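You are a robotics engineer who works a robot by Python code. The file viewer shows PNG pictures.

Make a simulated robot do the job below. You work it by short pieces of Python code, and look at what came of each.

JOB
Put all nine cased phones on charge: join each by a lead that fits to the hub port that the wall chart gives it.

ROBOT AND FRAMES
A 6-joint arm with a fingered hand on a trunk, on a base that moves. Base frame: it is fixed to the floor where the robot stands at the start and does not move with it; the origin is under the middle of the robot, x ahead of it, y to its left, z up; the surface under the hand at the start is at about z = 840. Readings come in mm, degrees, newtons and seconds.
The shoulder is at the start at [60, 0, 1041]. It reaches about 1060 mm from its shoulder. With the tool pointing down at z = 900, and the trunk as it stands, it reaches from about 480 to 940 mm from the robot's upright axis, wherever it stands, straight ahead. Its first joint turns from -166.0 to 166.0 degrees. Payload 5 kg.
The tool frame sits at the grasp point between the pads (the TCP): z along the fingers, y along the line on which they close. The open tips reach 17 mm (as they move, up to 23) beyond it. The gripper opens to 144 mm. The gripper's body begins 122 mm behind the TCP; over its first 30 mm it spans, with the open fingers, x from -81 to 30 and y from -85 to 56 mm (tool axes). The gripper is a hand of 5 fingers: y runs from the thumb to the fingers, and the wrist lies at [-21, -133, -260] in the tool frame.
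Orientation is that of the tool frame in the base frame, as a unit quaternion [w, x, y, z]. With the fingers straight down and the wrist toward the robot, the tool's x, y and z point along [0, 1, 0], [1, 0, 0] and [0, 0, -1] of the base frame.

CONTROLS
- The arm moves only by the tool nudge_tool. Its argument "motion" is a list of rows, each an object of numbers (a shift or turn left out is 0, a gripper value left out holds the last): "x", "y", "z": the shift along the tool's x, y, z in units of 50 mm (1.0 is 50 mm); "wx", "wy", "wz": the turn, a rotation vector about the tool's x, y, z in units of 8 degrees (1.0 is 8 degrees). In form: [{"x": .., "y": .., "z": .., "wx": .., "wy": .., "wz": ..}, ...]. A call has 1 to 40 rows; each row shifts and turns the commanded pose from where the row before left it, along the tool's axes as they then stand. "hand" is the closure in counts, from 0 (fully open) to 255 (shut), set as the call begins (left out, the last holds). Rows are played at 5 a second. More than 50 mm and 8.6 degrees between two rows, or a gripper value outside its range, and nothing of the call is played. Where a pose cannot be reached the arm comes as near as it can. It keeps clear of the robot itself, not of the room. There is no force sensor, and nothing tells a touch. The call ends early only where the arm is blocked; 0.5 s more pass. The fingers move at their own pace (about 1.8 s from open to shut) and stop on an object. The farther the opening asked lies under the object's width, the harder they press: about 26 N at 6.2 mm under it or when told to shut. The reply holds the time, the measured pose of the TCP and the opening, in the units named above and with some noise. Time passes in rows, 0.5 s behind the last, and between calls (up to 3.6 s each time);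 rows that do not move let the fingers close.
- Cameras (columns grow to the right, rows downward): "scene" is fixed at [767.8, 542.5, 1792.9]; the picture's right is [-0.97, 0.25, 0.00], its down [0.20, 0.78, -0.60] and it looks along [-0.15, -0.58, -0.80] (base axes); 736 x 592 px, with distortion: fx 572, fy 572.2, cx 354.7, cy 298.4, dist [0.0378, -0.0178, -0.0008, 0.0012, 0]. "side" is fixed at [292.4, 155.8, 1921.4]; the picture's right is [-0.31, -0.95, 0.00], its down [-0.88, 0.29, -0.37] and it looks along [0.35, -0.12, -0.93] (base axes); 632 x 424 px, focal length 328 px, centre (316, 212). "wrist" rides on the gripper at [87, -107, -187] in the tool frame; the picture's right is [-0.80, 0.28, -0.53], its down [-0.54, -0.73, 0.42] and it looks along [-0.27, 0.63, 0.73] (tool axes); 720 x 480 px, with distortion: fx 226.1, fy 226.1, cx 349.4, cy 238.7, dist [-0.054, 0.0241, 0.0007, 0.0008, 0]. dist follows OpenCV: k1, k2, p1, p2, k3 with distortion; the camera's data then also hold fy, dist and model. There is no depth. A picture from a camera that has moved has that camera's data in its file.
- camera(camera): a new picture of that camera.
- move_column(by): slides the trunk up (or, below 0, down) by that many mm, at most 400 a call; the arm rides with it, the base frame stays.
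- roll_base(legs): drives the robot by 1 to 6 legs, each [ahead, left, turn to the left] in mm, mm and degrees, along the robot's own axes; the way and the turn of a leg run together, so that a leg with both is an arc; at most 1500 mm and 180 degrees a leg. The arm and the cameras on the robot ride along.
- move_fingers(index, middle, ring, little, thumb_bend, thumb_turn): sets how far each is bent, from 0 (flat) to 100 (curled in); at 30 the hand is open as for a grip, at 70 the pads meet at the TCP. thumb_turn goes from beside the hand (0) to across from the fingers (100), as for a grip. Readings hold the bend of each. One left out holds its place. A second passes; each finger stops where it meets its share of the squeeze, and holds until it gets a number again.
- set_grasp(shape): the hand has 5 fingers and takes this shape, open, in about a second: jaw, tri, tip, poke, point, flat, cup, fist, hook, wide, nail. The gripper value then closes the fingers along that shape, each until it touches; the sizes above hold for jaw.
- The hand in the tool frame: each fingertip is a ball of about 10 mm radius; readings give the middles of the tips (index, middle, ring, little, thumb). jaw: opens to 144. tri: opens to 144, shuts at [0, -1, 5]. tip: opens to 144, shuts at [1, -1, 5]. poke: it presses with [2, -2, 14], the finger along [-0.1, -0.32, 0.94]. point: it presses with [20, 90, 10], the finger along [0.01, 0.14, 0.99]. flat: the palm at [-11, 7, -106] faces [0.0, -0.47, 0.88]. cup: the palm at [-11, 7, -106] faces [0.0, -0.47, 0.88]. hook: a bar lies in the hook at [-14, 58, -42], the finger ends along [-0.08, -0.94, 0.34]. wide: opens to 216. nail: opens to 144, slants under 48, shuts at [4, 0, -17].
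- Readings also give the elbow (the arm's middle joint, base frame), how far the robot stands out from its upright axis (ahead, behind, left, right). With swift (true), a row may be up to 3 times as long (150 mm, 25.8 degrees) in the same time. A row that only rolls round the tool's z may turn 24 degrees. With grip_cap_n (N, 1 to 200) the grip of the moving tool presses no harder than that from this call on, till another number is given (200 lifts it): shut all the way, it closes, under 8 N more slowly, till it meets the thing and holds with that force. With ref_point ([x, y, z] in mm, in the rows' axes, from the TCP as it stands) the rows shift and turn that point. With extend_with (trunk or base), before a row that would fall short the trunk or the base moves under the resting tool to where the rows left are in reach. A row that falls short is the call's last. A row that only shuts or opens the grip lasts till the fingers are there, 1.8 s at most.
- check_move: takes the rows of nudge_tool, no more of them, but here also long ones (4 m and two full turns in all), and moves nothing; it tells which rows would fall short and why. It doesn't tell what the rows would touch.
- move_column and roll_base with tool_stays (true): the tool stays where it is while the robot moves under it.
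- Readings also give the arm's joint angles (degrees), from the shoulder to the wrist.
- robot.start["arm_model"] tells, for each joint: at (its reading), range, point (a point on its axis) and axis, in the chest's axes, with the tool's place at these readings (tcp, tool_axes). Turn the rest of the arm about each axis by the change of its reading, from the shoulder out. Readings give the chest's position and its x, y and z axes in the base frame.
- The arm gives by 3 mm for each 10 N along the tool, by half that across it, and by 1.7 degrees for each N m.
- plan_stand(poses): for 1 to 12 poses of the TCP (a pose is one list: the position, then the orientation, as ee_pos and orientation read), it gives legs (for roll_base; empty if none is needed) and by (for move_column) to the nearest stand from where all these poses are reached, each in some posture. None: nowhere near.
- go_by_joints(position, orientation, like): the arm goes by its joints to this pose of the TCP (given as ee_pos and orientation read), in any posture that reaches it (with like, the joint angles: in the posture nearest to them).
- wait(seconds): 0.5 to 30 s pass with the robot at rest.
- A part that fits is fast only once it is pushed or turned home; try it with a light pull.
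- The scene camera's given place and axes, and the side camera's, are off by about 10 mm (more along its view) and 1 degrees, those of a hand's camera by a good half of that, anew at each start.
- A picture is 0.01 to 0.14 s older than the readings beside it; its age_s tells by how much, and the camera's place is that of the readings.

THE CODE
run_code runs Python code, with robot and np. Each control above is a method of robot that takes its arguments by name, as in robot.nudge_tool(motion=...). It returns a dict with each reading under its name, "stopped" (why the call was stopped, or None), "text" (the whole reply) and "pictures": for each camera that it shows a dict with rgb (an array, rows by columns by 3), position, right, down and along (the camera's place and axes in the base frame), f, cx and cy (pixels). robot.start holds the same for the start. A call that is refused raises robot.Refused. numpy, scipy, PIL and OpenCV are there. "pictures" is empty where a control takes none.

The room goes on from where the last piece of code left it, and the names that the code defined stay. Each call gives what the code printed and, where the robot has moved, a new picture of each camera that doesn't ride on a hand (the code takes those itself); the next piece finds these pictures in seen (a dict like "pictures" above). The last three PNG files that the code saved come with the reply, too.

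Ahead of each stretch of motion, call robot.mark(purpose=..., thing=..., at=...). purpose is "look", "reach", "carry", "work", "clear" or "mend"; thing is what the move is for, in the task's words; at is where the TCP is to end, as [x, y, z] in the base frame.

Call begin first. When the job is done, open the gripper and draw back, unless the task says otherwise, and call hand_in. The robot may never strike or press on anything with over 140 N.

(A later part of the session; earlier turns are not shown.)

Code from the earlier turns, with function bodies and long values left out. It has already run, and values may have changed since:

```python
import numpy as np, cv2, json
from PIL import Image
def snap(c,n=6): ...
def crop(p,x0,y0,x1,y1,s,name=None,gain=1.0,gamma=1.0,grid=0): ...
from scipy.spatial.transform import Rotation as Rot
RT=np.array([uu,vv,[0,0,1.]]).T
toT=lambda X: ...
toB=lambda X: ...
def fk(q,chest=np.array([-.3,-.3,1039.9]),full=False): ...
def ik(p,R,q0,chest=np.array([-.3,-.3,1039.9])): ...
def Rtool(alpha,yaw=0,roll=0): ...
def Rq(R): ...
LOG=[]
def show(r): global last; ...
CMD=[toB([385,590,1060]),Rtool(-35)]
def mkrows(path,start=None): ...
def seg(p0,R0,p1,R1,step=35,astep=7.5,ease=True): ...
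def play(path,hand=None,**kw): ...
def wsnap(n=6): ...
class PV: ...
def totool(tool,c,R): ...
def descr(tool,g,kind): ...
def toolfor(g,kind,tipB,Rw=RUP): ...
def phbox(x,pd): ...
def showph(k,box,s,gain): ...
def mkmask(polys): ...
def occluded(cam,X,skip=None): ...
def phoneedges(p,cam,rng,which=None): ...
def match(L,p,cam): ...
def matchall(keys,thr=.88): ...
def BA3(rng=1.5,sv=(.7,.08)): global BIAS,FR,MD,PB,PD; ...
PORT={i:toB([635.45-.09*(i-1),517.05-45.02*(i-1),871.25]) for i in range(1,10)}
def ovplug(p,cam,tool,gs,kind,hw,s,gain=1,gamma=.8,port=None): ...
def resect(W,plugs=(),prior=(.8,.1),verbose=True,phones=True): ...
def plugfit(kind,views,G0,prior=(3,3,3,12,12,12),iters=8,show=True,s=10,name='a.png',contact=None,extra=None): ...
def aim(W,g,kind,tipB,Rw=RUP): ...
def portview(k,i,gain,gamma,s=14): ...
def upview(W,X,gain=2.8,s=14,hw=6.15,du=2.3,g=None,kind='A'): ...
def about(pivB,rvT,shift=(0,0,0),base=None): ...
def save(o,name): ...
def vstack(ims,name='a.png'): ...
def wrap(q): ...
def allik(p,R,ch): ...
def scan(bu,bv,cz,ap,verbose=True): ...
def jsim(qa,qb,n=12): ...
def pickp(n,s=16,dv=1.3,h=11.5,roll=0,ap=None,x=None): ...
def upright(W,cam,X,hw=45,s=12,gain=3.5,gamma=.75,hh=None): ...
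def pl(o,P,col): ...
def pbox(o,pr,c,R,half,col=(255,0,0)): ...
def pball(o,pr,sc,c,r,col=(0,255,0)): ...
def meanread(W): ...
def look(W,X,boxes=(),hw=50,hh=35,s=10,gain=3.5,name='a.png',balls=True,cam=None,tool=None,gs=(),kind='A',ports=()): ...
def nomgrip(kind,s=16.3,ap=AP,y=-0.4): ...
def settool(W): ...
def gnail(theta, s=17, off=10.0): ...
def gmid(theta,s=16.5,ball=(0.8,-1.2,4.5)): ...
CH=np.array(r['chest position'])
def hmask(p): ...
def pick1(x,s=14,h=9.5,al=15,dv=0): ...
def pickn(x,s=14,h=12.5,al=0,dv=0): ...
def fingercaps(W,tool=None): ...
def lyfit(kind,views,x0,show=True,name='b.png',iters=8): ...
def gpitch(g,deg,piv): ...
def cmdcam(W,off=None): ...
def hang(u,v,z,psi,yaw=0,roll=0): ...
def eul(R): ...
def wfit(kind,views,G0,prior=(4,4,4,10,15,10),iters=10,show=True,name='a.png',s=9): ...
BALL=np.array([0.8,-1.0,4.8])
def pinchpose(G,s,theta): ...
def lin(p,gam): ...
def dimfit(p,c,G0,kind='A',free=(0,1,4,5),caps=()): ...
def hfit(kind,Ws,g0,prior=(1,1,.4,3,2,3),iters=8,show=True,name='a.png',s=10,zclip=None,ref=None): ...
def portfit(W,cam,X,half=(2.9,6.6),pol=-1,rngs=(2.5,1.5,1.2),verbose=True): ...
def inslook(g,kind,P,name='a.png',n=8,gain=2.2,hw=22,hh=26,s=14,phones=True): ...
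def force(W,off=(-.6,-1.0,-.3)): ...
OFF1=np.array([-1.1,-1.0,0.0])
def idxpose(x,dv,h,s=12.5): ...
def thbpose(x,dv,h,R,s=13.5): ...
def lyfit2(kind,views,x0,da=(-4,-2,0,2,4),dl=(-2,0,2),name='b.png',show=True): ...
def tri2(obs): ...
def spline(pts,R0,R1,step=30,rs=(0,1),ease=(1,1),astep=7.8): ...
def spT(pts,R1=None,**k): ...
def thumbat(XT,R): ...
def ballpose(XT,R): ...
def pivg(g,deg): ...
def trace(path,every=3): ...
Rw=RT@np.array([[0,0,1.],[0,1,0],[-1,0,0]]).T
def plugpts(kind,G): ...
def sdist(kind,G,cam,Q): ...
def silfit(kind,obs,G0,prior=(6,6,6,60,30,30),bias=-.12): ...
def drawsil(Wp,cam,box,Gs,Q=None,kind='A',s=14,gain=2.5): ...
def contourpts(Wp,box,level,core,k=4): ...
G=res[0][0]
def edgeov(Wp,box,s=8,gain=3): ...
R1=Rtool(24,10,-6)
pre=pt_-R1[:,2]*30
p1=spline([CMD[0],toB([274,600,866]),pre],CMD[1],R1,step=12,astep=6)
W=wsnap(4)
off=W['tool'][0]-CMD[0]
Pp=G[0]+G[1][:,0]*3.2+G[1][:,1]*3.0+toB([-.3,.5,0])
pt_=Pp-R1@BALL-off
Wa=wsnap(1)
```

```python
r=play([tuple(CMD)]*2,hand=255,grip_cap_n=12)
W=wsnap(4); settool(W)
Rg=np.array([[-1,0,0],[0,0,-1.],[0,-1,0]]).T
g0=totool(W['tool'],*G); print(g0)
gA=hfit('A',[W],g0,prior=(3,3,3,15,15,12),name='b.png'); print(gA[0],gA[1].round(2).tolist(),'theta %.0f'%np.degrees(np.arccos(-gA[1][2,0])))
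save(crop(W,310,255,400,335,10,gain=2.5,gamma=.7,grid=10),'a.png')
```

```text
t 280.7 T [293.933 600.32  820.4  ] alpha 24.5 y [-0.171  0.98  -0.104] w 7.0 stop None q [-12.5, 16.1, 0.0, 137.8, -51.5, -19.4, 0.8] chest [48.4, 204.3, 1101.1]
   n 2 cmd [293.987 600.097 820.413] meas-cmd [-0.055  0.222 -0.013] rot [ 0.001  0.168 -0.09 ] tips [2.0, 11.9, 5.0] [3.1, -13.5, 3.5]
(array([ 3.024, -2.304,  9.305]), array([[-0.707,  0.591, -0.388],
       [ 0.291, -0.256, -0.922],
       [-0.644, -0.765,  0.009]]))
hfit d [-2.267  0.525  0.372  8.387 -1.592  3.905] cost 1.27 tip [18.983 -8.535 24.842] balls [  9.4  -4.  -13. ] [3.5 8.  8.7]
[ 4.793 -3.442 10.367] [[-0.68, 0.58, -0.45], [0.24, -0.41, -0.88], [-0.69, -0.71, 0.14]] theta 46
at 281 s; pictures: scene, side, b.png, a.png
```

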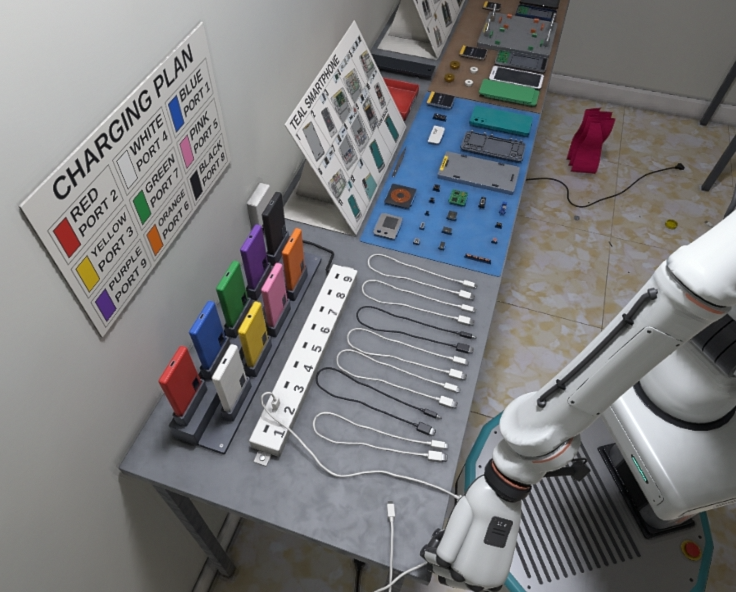

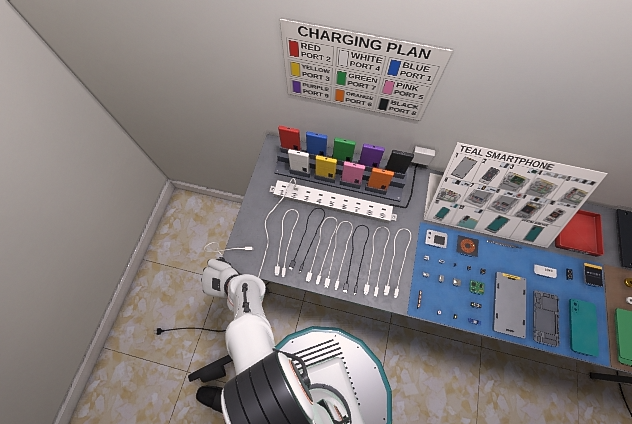

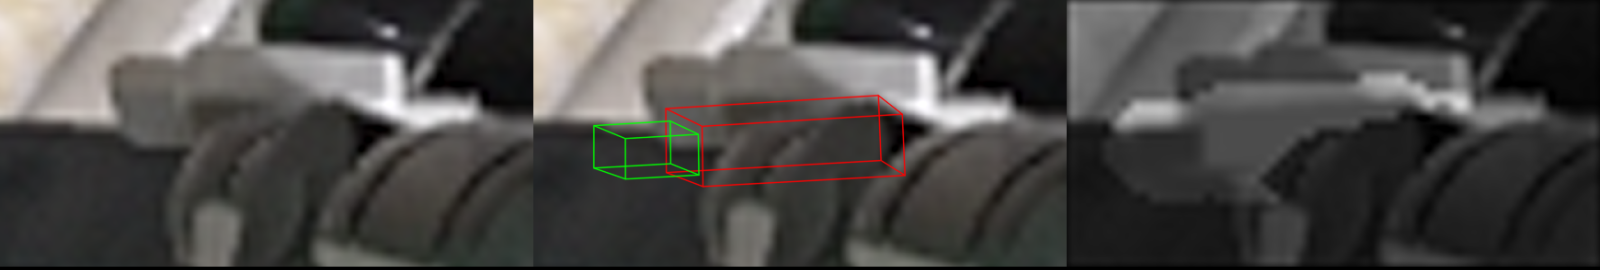

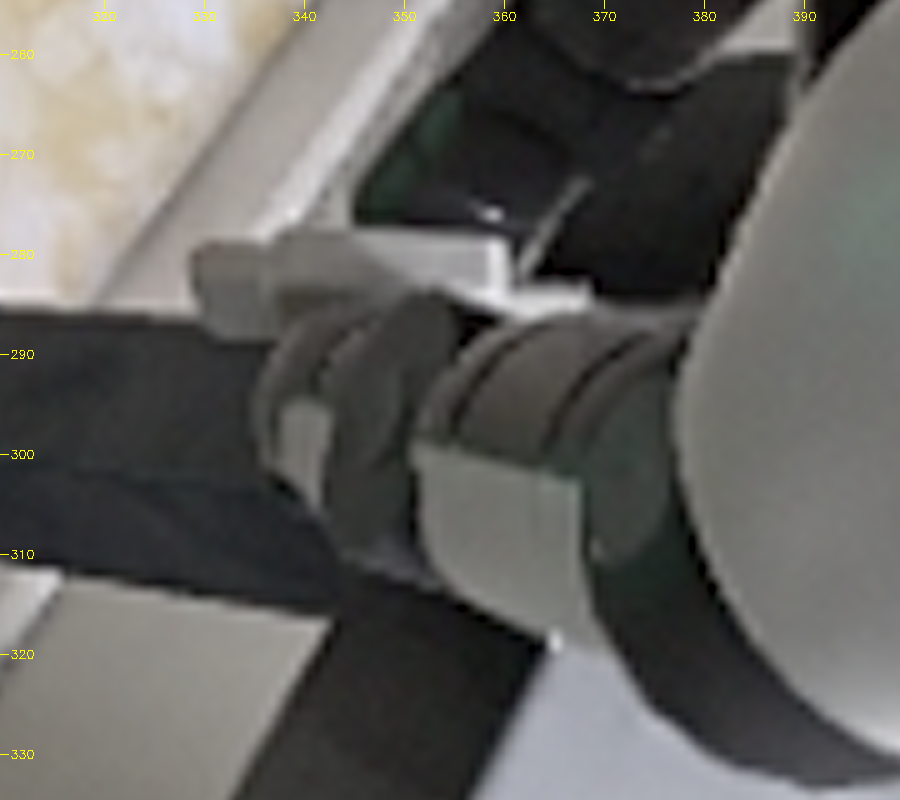

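```python
def gwide(theta,s,off,y0=-1.0,ball=(2.5,0,4.3)):
    t=np.radians(theta); ex=np.array([-np.sin(t),0,-np.cos(t)]); ey=np.array([np.cos(t),0,-np.sin(t)]); ez=np.cross(ex,ey)
    return np.array(ball)+[0,y0,0]-ex*(s-12)-ey*off,np.array([ex,ey,ez]).T
out=[]
for th,s_,of in [(48,15,3),(48,15,0),(55,14,3),(42,15,4)]:
    g=hfit('A',[W],gwide(th,s_,of),prior=(3,3,.8,10,10,12),name='b.png'); print(g[0],g[1].round(2).tolist(),'theta %.0f'%np.degrees(np.arccos(-g[1][2,0]))); out.append((g,np.array(Image.open('b.png'))))
vstack([o[1] for o in out],'b.png')
```

```text
hfit d [ 1.97   3.394 -0.516 -3.156  5.55   4.465] cost 2.14 tip [17.892 -2.547 19.739] balls [  2.1  -0.7 -12.3] [-0.1 -0.2 13.1]
[ 3.529 -0.484  4.697] [[-0.69, 0.73, -0.03], [0.1, 0.05, -0.99], [-0.72, -0.69, -0.11]] theta 44
hfit d [ 2.177  1.132 -0.16  -2.147  5.458  4.351] cost 2.11 tip [18.251 -2.856 19.039] balls [  1.8  -1.6 -12.7] [-0.3 -0.6 12.7]
[ 3.869 -0.84   4.009] [[-0.69, 0.72, -0.04], [0.1, 0.03, -0.99], [-0.72, -0.69, -0.09]] theta 44
hfit d [ 0.945  3.624 -0.344 -3.165  5.419 10.882] cost 2.18 tip [18.231 -2.726 19.294] balls [  2.   -1.1 -12.5] [-0.2 -0.4 12.9]
[ 3.722 -0.656  4.394] [[-0.69, 0.72, -0.04], [0.1, 0.05, -0.99], [-0.71, -0.69, -0.1]] theta 45
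hfit d [ 0.374  1.853 -0.436 -4.884 -0.874 -0.585] cost 1.83 tip [16.792 -0.237 23.084] balls [  2.2   2.4 -12.3] [ 3.   2.  13.1]
[ 2.661 -0.564  7.689] [[-0.68, 0.73, 0.07], [-0.02, 0.09, -1.0], [-0.74, -0.67, -0.05]] theta 43
at 281 s; pictures: b.png
```

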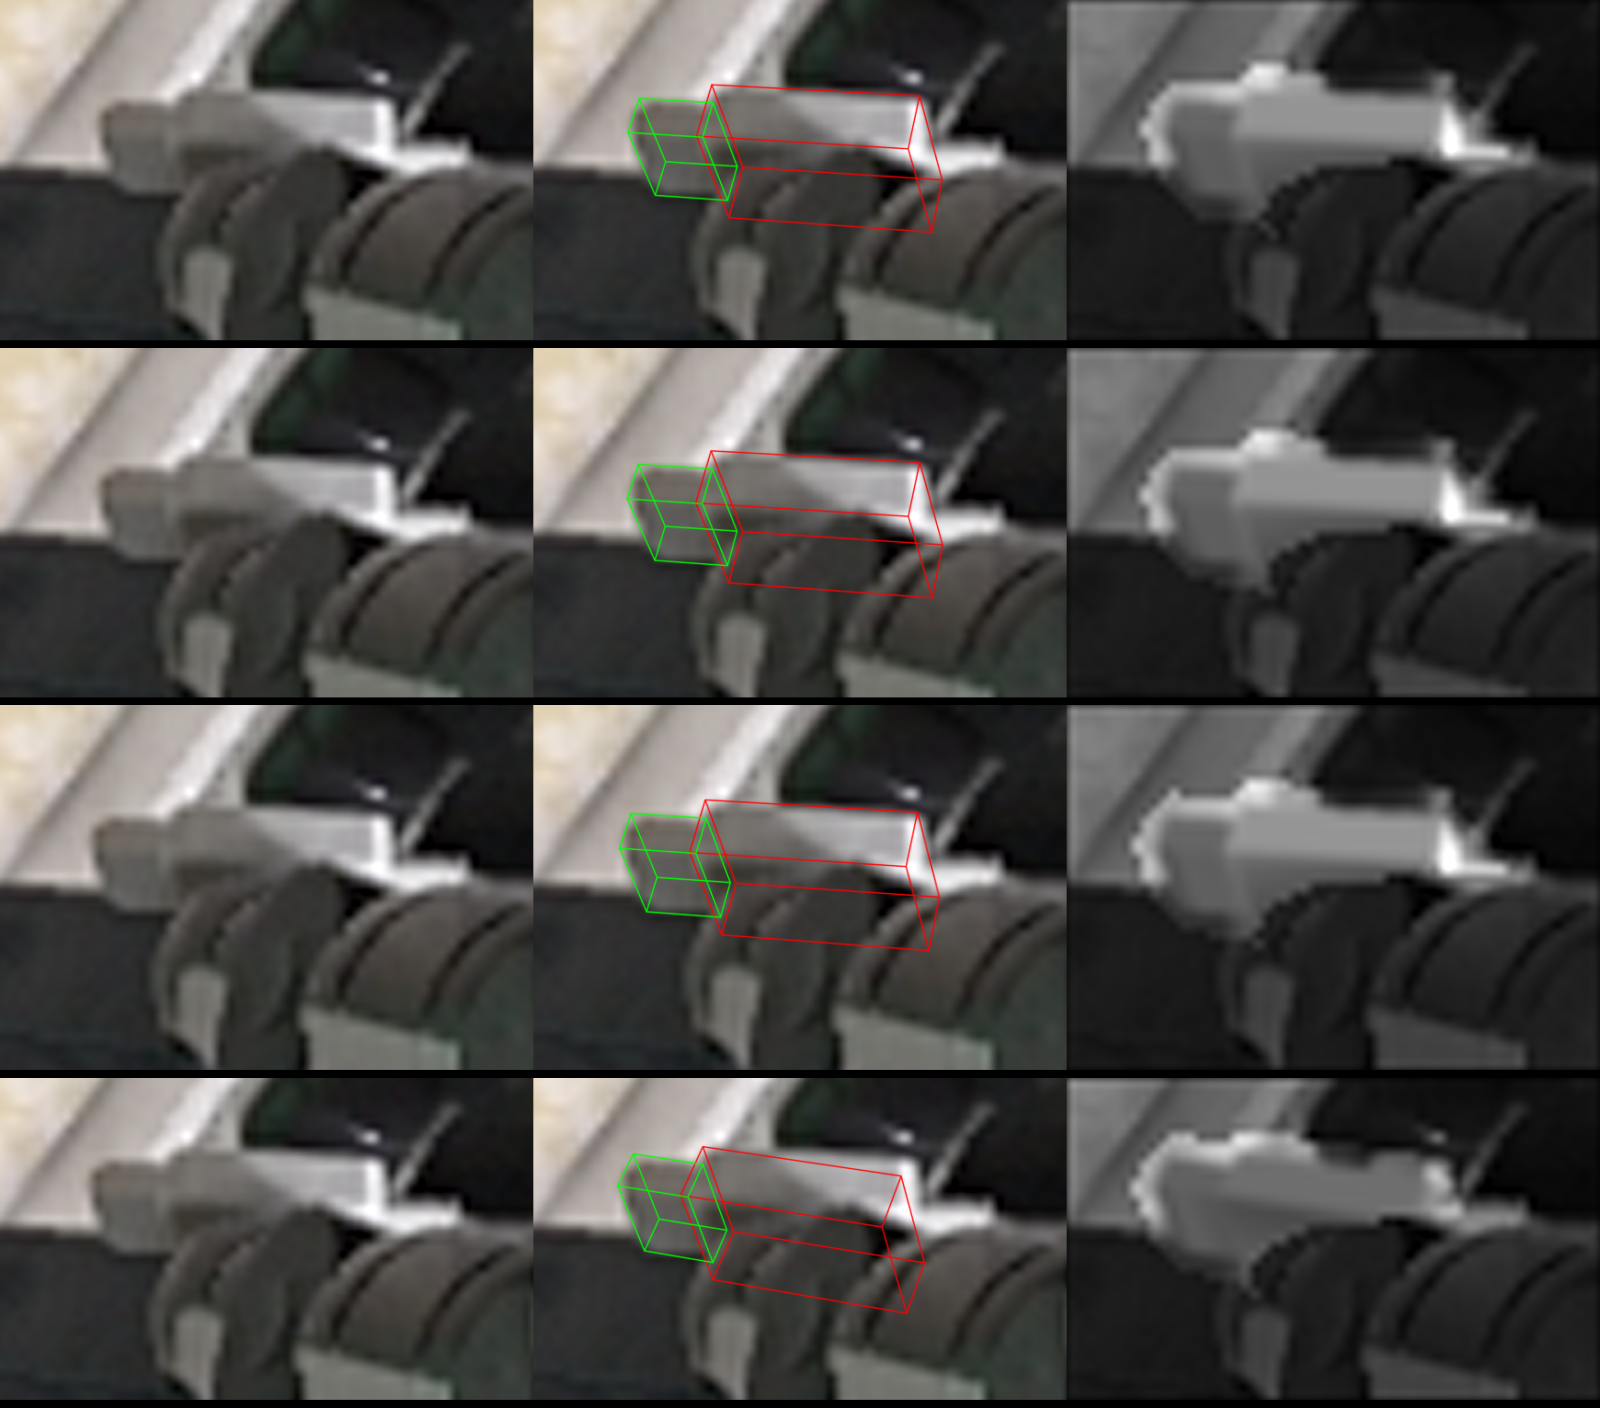

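```python
gA=out[0][0]
pi_,Ri=toolfor(gA,'A',PORT[1]+[0,0,9],Rw); print(toT(pi_),(RT.T@Ri).round(2))
pa=spline([CMD[0],toB([282,602,842]),toB([288,604,885])],CMD[1],Rtool(14,10,-6),step=18); trace(pa,1)
qa=np.array(last['joint angles'],float)
for p,R in pa: qa,_,_=ik(p,R,qa,CH)
for X,R in [([470,570,1200],Rtool(20,-55,0)),([420,580,1120],Rtool(15,-50,0)),([500,560,1230],Rtool(25,-65,0))]:
    qb,e,s=ik(toB(X),R,np.array([-8,5,0,95,-20,50,0.]),CH); print(X,qb.round(),e,s); jsim(qa,qb,8)
```

```text
[635.321 517.735 907.004] [[ 0.03  0.99  0.11]
 [ 0.73  0.05 -0.69]
 [-0.69  0.1  -0.72]]
   0 [288. 601. 829.] [-13.  14. 138. -59. -18.   8.] e 0.0 s 0.11 step 8
   1 [282. 602. 843.] [-13.  12. 137. -77. -18.  28.] e 0.0 s 0.10 step 19
   2 [282. 603. 861.] [-12.  10. 135. -97. -20.  51.] e 0.0 s 0.12 step 23
   3 [285. 604. 876.] [ -11.    9.  133. -109.  -24.   65.] e 0.0 s 0.15 step 15
   4 [288. 604. 885.] [ -10.    9.  132. -114.  -26.   72.] e 0.0 s 0.17 step 6
[470, 570, 1200] [-11.   2.   0.  93. -43.  60.  -3.] 9.499890262955933e-05 0.34442595267548837
  0.00 [288. 604. 885.] dline 0 zmin 867 umax 343 z at umax 924 [-114.  -26.   72.]
  0.14 [377. 642. 947.] dline 66 zmin 932 umax 440 z at umax 1009 [-104.  -14.   61.]
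  0.29 [ 451.  650. 1014.] dline 100 zmin 1004 umax 519 z at umax 1092 [-94.  -1.  50.]
  0.43 [ 504.  635. 1075.] dline 108 zmin 1060 umax 578 z at umax 1162 [-84.  11.  39.]
  0.57 [ 531.  609. 1124.] dline 98 zmin 1106 umax 612 z at umax 1213 [-74.  23.  29.]
  0.71 [ 532.  584. 1157.] dline 76 zmin 1141 umax 623 z at umax 1242 [-64.  35.  18.]
  0.86 [ 511.  569. 1180.] dline 45 zmin 1171 umax 612 z at umax 1254 [-54.  48.   7.]
  1.00 [ 470.  570. 1200.] dline 0 zmin 1188 umax 582 z at umax 1256 [-43.  60.  -3.]
[420, 580, 1120] [-12.  -3.   0. 109. -36.  45.   2.] 3.2326181014077118e-06 0.27968497353142924
  0.00 [288. 604. 885.] dline 0 zmin 867 umax 343 z at umax 924 [-114.  -26.   72.]
  0.14 [354. 636. 934.] dline 51 zmin 921 umax 418 z at umax 993 [-103.  -16.   62.]
  0.29 [411. 644. 985.] dline 78 zmin 977 umax 483 z at umax 1058 [-92.  -6.  52.]
  0.43 [ 452.  634. 1031.] dline 86 zmin 1017 umax 531 z at umax 1111 [-80.   5.  42.]
  0.57 [ 474.  614. 1066.] dline 80 zmin 1050 umax 561 z at umax 1147 [-69.  15.  32.]
  0.71 [ 475.  593. 1090.] dline 64 zmin 1076 umax 571 z at umax 1167 [-58.  25.  22.]
  0.86 [ 456.  580. 1106.] dline 38 zmin 1097 umax 562 z at umax 1172 [-47.  35.  12.]
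  1.00 [ 420.  580. 1120.] dline 0 zmin 1110 umax 535 z at umax 1170 [-36.  45.   2.]
[500, 560, 1230] [-12.   9.   0.  82. -57.  73.   1.] 3.9378903005455163e-07 0.32892954910453354
  0.00 [288. 604. 885.] dline 0 zmin 867 umax 343 z at umax 924 [-114.  -26.   72.]
  0.14 [391. 646. 951.] dline 75 zmin 935 umax 453 z at umax 1014 [-106.  -12.   62.]
  0.29 [ 475.  655. 1025.] dline 114 zmin 1014 umax 542 z at umax 1106 [-98.   2.  51.]
  0.43 [ 534.  639. 1095.] dline 121 zmin 1079 umax 605 z at umax 1186 [-89.  17.  41.]
  0.57 [ 565.  610. 1150.] dline 107 zmin 1130 umax 641 z at umax 1245 [-81.  31.  31.]
  0.71 [ 567.  580. 1189.] dline 81 zmin 1170 umax 652 z at umax 1279 [-73.  45.  21.]
  0.86 [ 544.  562. 1212.] dline 46 zmin 1200 umax 640 z at umax 1293 [-65.  59.  11.]
  1.00 [ 500.  560. 1230.] dline 0 zmin 1216 umax 608 z at umax 1292 [-57.  73.   1.]
at 281 s; pictures: none, as the robot has not moved
```

```python
X=[470,565,1195]; R=Rtool(20,-55,0); qb,e,s=ik(toB(X),R,np.array([-8,5,0,95,-20,50,0.]),CH)
robot.mark(purpose='carry',thing='lead 1 hub plug',at=toB(X).tolist())
r=play(pa,grip_cap_n=18)
try:
    r=show(robot.go_by_joints(position=toB(X).tolist(),orientation=list(map(float,Rq(R))),like=[float(a) for a in qb]))
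    CMD[0],CMD[1]=toB(X),R; LOG[-1]['cmd']=(CMD[0].copy(),CMD[1].copy()); print(r['text'][:300]); print(toT(np.array(r['ee_pos'])-CMD[0]))
except robot.Refused as e: print('refused',e)
S=snap('scene',1); W=wsnap(2); settool(W); save(crop(S,230,330,500,592,4),'b.png'); save(crop(W,0,0,720,480,2,gain=1.8,gamma=.8),'a.png')
```

```text
t 282.2 T [288.255 604.865 884.1  ] alpha 14.6 y [-0.174  0.979 -0.105] w 5.0 stop None q [-9.9, 8.9, 0.0, 131.1, -114.4, -26.5, 72.1] chest [48.4, 204.2, 1101.1]
   n 5 cmd [288. 604. 885.] meas-cmd [ 0.255  0.865 -0.9  ] rot [-0.083  0.215  0.035] tips [1.8, 10.8, 5.5] [1.7, -12.2, 3.5]
refused it found no way there; nothing moved
at 283 s; pictures: scene, side, b.png, a.png
```

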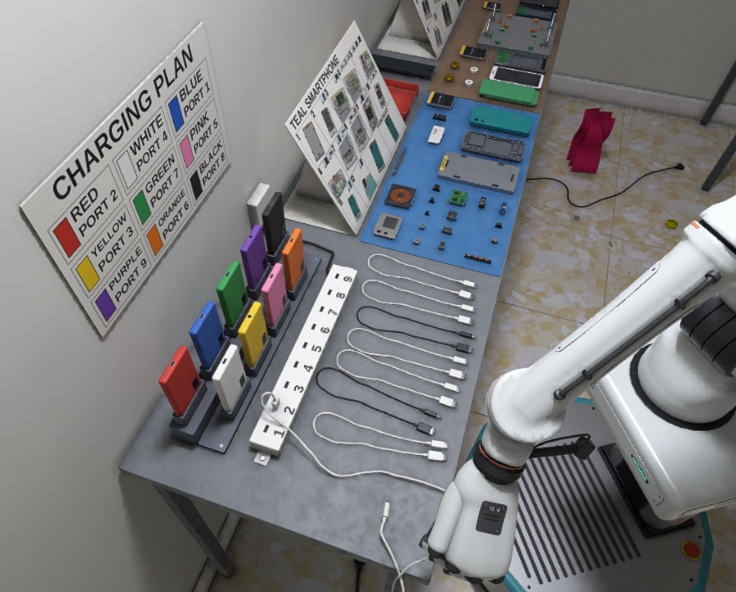

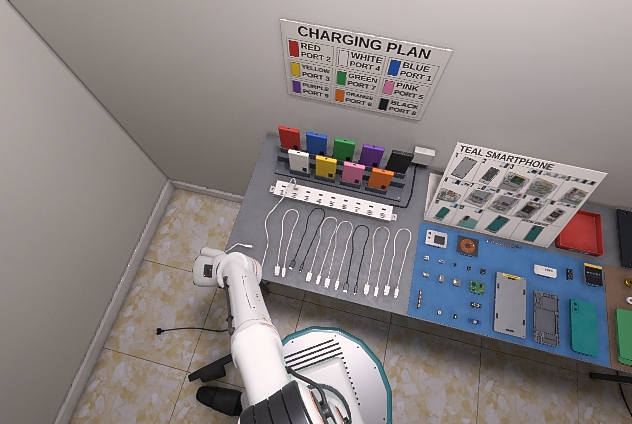

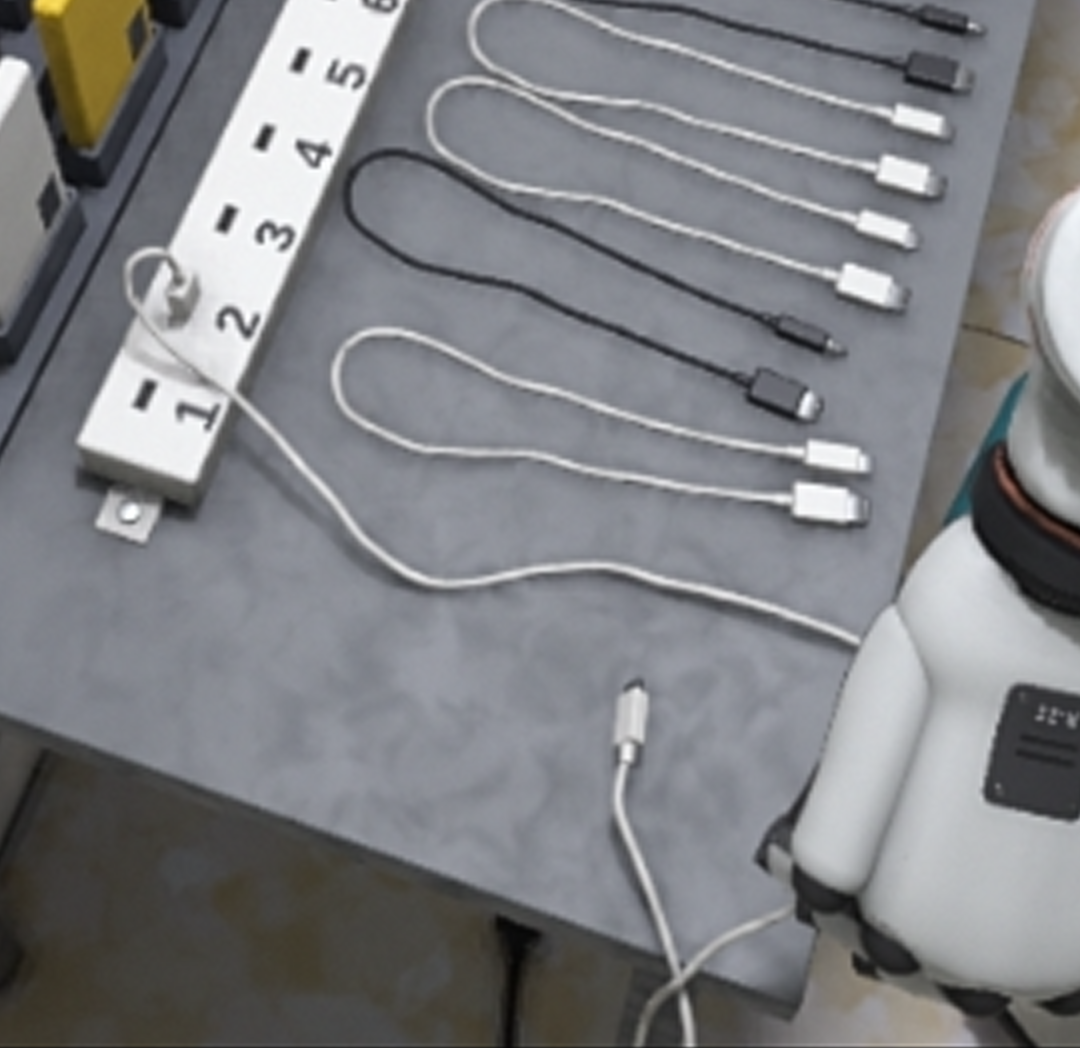

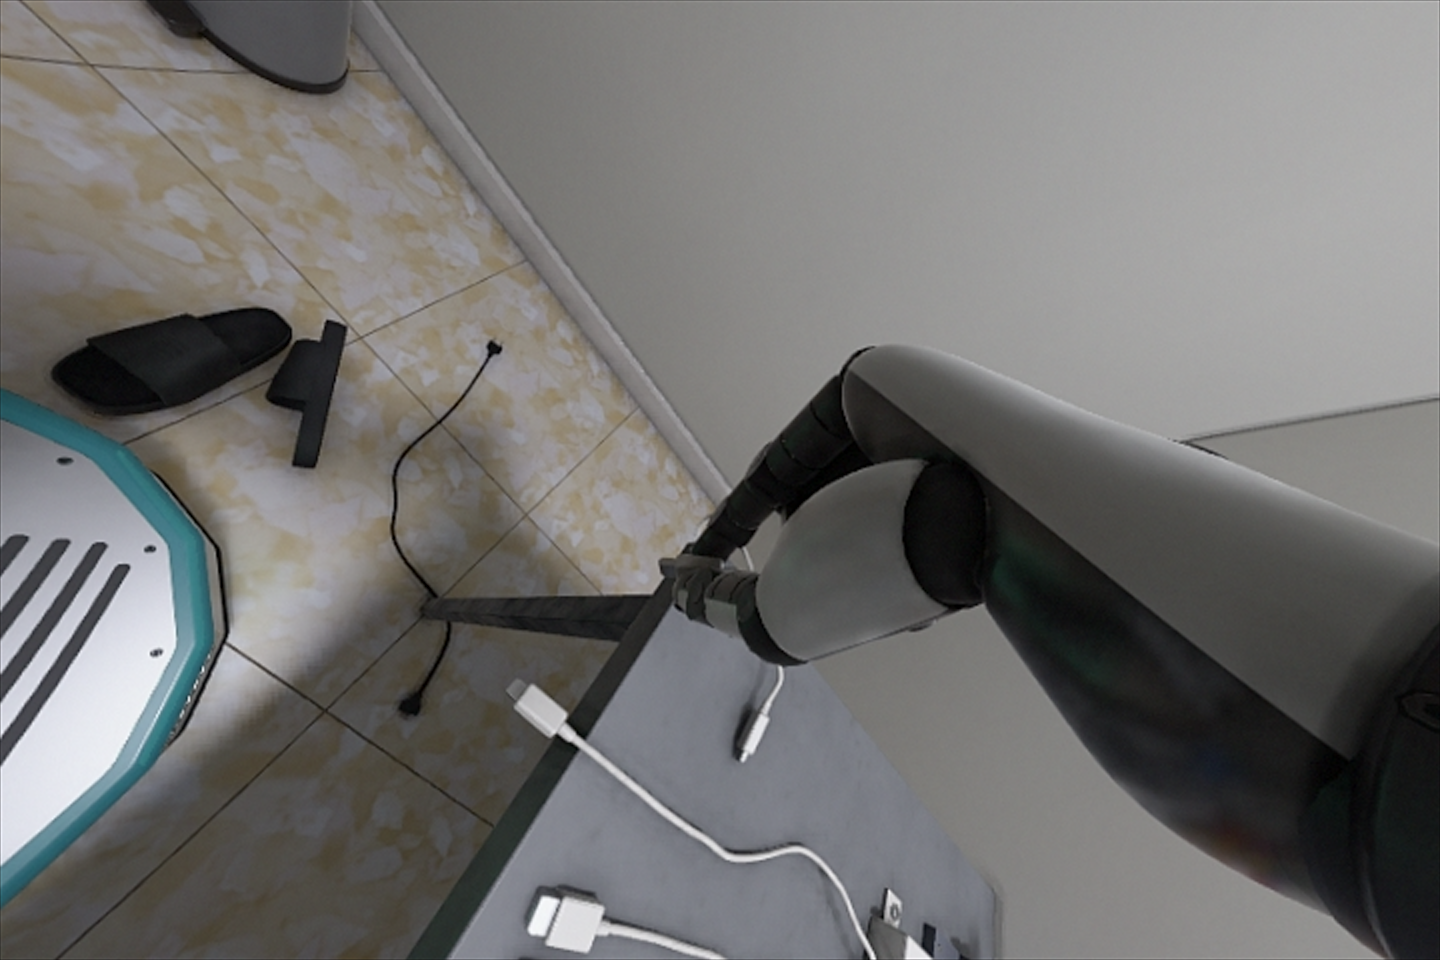

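```python
print(Rq(CMD[1]),last['orientation'])
qa,_,_=ik(CMD[0],CMD[1],np.array(last['joint angles'],float),CH); print(qa)
def jpath(qa,qb,step=36,astep=7.8,ease=True):
    for n in range(3,41):
        t=np.arange(n+1)/n
        if ease: t=.6*t+.4*(3*t*t-2*t**3)
        P=[fk(qa+(qb-qa)*s,CH) for s in t]
        if max(np.linalg.norm(a[0]-b[0]) for a,b in zip(P,P[1:]))<=step and max(Rot.from_matrix(a[1].T@b[1]).magnitude() for a,b in zip(P,P[1:]))<=np.radians(astep): break
    return P[1:],[(qa+(qb-qa)*s)[5] for s in t[1:]]
pj,j5=jpath(qa,qb); print(np.round(j5))
pk=spline([pj[-1][0],toB([570,540,1050]),pi_],pj[-1][1],Ri,step=45)
print(len(pj),len(pk))
print(robot.check_move(motion=mkrows(pj+pk))['text'][:900])
```

```text
[np.float64(0.10897596524528796), np.float64(0.19041287612933955), np.float64(0.9727451408185098), np.float64(-0.07506041977625844)] [0.107, 0.19, 0.973, -0.075]
[ -10.122    8.574    0.     131.545 -114.008  -25.987   71.687]
[-23. -20. -17. -13.  -9.  -5.  -0.   4.   9.  14.  19.  24.  28.  33.  38.  42.  46.  50.  53.  56.  59.]
21 10
every row is in reach
fingertips at the last pose, as now bent (base frame): [[823.0, 81.0, 901.0], [831.0, 136.0, 974.0], [821.0, 130.0, 996.0], [814.0, 125.0, 1013.0], [804.0, 93.0, 901.0]]
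at 284 s; pictures: scene, side
```

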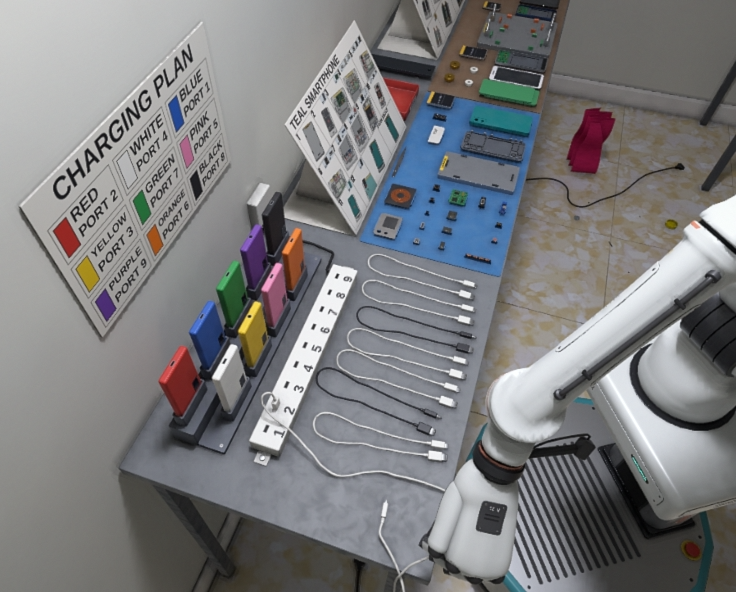

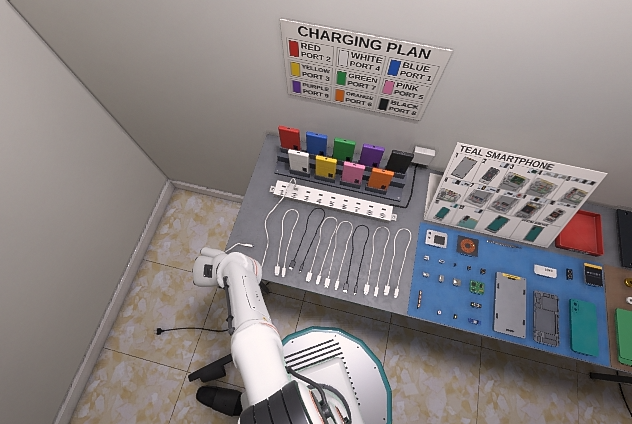

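```python
robot.mark(purpose='carry',thing='lead 1 hub plug',at=pj[-1][0].tolist())
r=play(pj)
S=snap('scene',1); W=wsnap(2); settool(W); save(crop(S,230,330,500,592,4),'b.png'); save(crop(W,0,0,720,480,2,gain=1.8,gamma=.8),'a.png')
```

```text
t 288.6 T [ 471.259  564.581 1194.5  ] alpha 12.0 y [0.82  0.572 0.002] w 3.7 stop None q [-10.0, 1.9, 0.0, 94.4, -43.1, 58.8, -3.3] chest [48.5, 204.1, 1101.1]
   n 21 cmd [ 469.984  564.999 1195.002] meas-cmd [ 1.275 -0.419 -0.502] rot [-0.091 -0.233 -0.114] tips [1.8, 10.8, 5.5] [3.3, -12.9, 4.1]
at 289 s; pictures: scene, side, b.png, a.png
```

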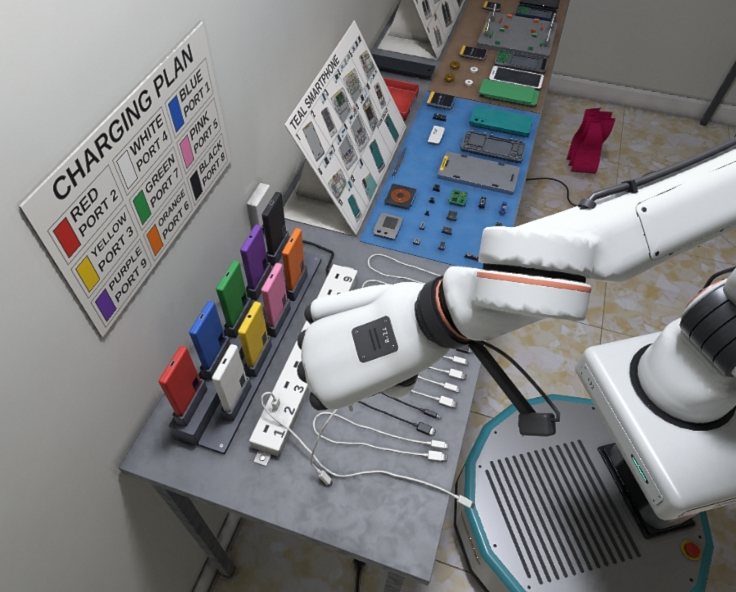

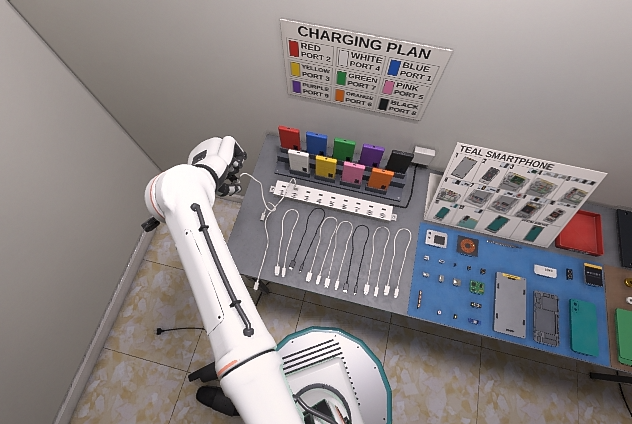

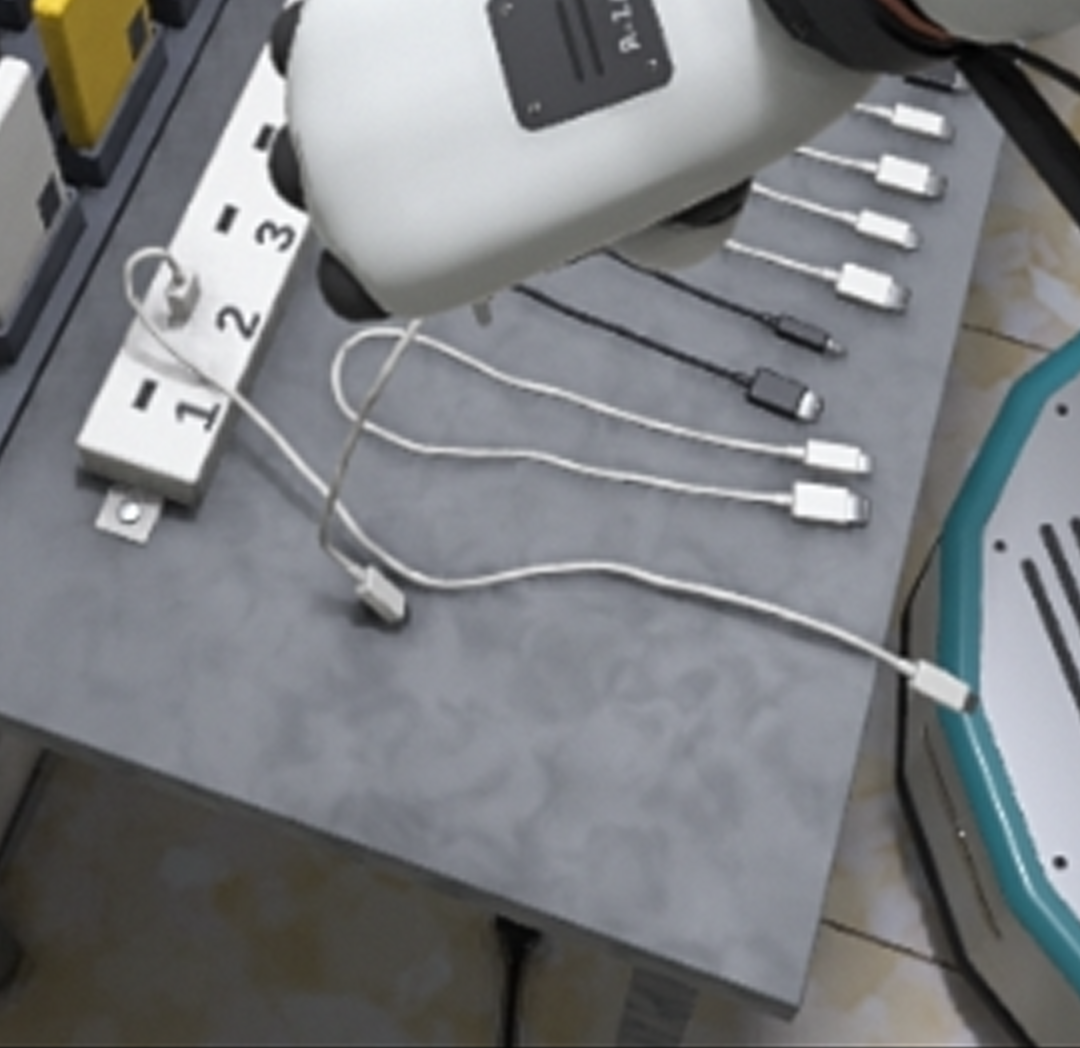

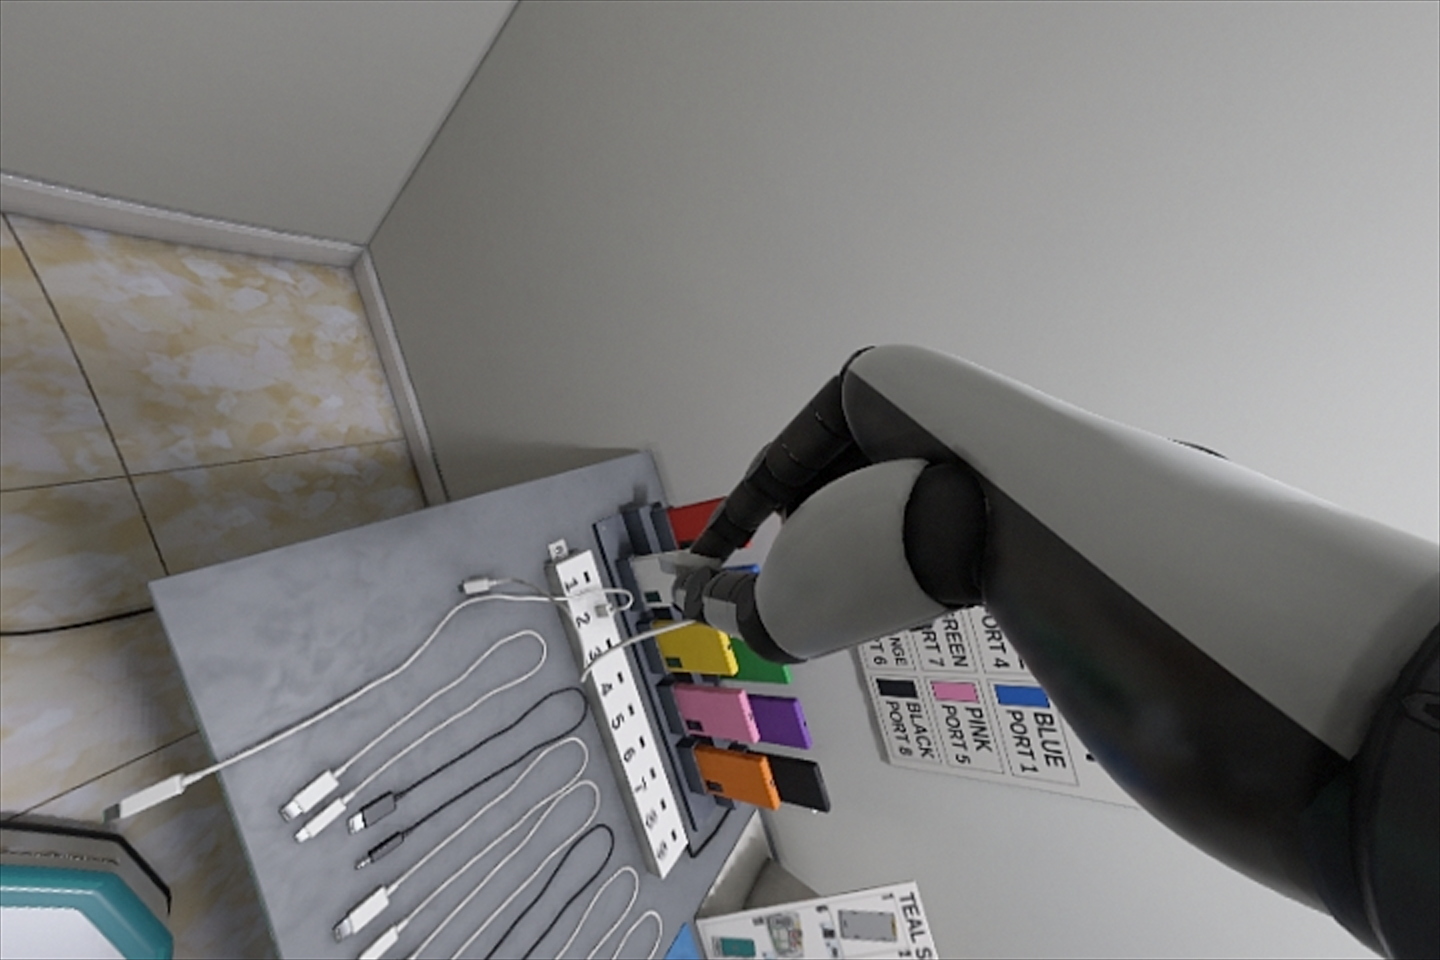

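```python
g=hfit('A',[W],gA,prior=(2,2,.8,6,6,8),name='a.png'); print(g[0],g[1].round(2).tolist(),'theta %.0f'%np.degrees(np.arccos(-g[1][2,0])))
pi_,Ri=toolfor(gA,'A',PORT[1]+[0,0,14],Rw); pi_=pi_-toB(OFF1)
pa=spT([[450,572,1220],[385,590,1226],[340,596,1212]],Rtool(20,-50,0),step=24)
pb=spline([pa[-1][0],toB([345,596,1185]),toB([400,590,1125]),toB([500,570,1040]),toB([590,545,965]),pi_],pa[-1][1],Ri,step=30,rs=(.1,.9))
trace(pa+pb,4)
```

```text
hfit d [-0.173  0.527 -0.255 -1.198 -6.122 -4.097] cost 1.56 tip [19.417  0.036 18.639] balls [  0.8  -1.4 -11.2] [ 1.  -1.2 12.6]
[ 4.038 -0.222  4.488] [[-0.74, 0.67, 0.06], [-0.01, 0.08, -1.0], [-0.68, -0.73, -0.05]] theta 47
   0 [ 464.  567. 1205.] [-11.   1.  94. -43.  61.  -4.] e 0.0 s 0.35 step 2
   4 [ 388.  589. 1226.] [-19.  -5.  98. -47.  66.  -2.] e 0.0 s 0.37 step 3
   8 [ 341.  596. 1200.] [-25.  -9. 105. -50.  65.   5.] e 0.0 s 0.37 step 2
   12 [ 388.  592. 1135.] [-22.  -2. 108. -55.  58.  15.] e 0.0 s 0.35 step 4
   16 [ 473.  576. 1062.] [-19.  14. 101. -72.  63.  31.] e 0.0 s 0.36 step 5
   20 [561. 555. 991.] [-15.  35.  86. -84.  75.  38.] e 0.0 s 0.34 step 5
   24 [621. 529. 931.] [-11.  49.  74. -89.  79.  39.] e 0.0 s 0.30 step 2
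   26 [636. 519. 912.] [ -9.  51.  73. -90.  77.  40.] e 0.0 s 0.30 step 1
at 289 s; pictures: a.png
```

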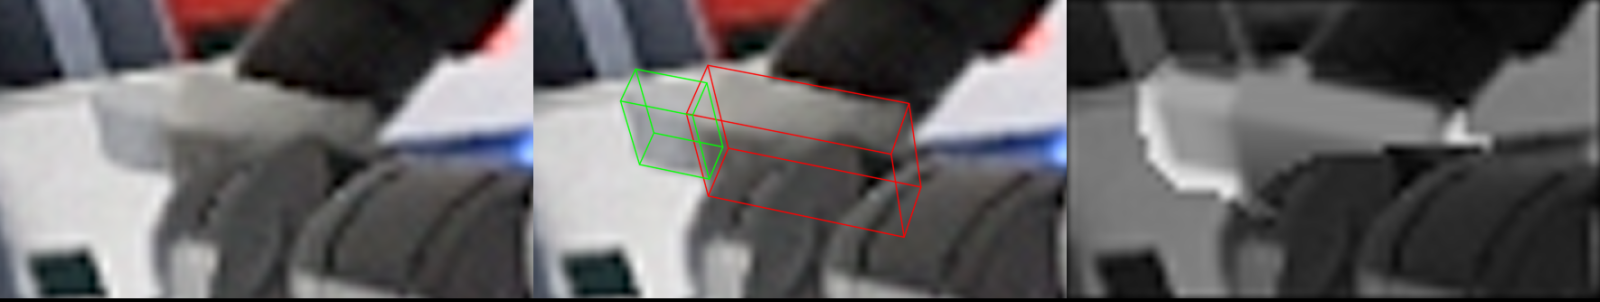

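```python
gA=g
pi_,Ri=toolfor(gA,'A',PORT[1]+[0,0,14],Rw); pi_=pi_-toB(OFF1); print((RT.T@Ri).round(2))
pb=spline([pa[-1][0],toB([345,596,1185]),toB([400,590,1125]),toB([500,570,1040]),toB([590,545,965]),pi_],pa[-1][1],Ri,step=30,rs=(.1,.9))
robot.mark(purpose='carry',thing='lead 1 hub plug',at=pi_.tolist())
r=play(pa+pb,grip_cap_n=24)
S=snap('scene',1); W=wsnap(6); resect(W,[]); save(crop(S,200,330,500,592,4),'b.png'); save(crop(W,100,100,520,440,3,gain=1.8,gamma=.8),'c.png')
descr(W['tool'],gA,'A')
_=look(W,PORT[1]+[0,0,16],[],hw=26,hh=30,s=13,gs=[gA],kind='A',tool=W['tool'],cam=W['camr'],balls=False,ports=[PORT[1]],gain=2.2)
```

```text
[[-0.06  1.    0.05]
 [ 0.67  0.08 -0.73]
 [-0.74 -0.01 -0.68]]
t 295.4 T [636.226 517.753 910.4  ] alpha 3.6 y [ 0.997  0.072 -0.015] w 3.3 stop None q [-8.8, 53.9, 0.0, 66.3, -86.1, 80.3, 27.9] chest [51.9, 203.0, 1101.9]
   n 27 cmd [636.802 518.638 912.157] meas-cmd [-0.576 -0.885 -1.757] rot [-0.114  0.173 -0.157] tips [1.8, 10.8, 5.5] [3.9, -11.9, 4.4]
resect n 9 4 cost 32/80 d [-0.818  0.844 -0.634  0.012  0.175  0.063] tool [636.828 517.018 910.894] -cmd [ 0.026 -1.62  -1.263] rot [-0.132  0.05  -0.125]
   centre [636.569 516.416 904.889] tip [636.551 516.368 883.989] axis [  0.1   0.2 100. ] wide [  0.2 100.   -0.2]
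at 295 s; pictures: scene, side, b.png, c.png, a.png
```

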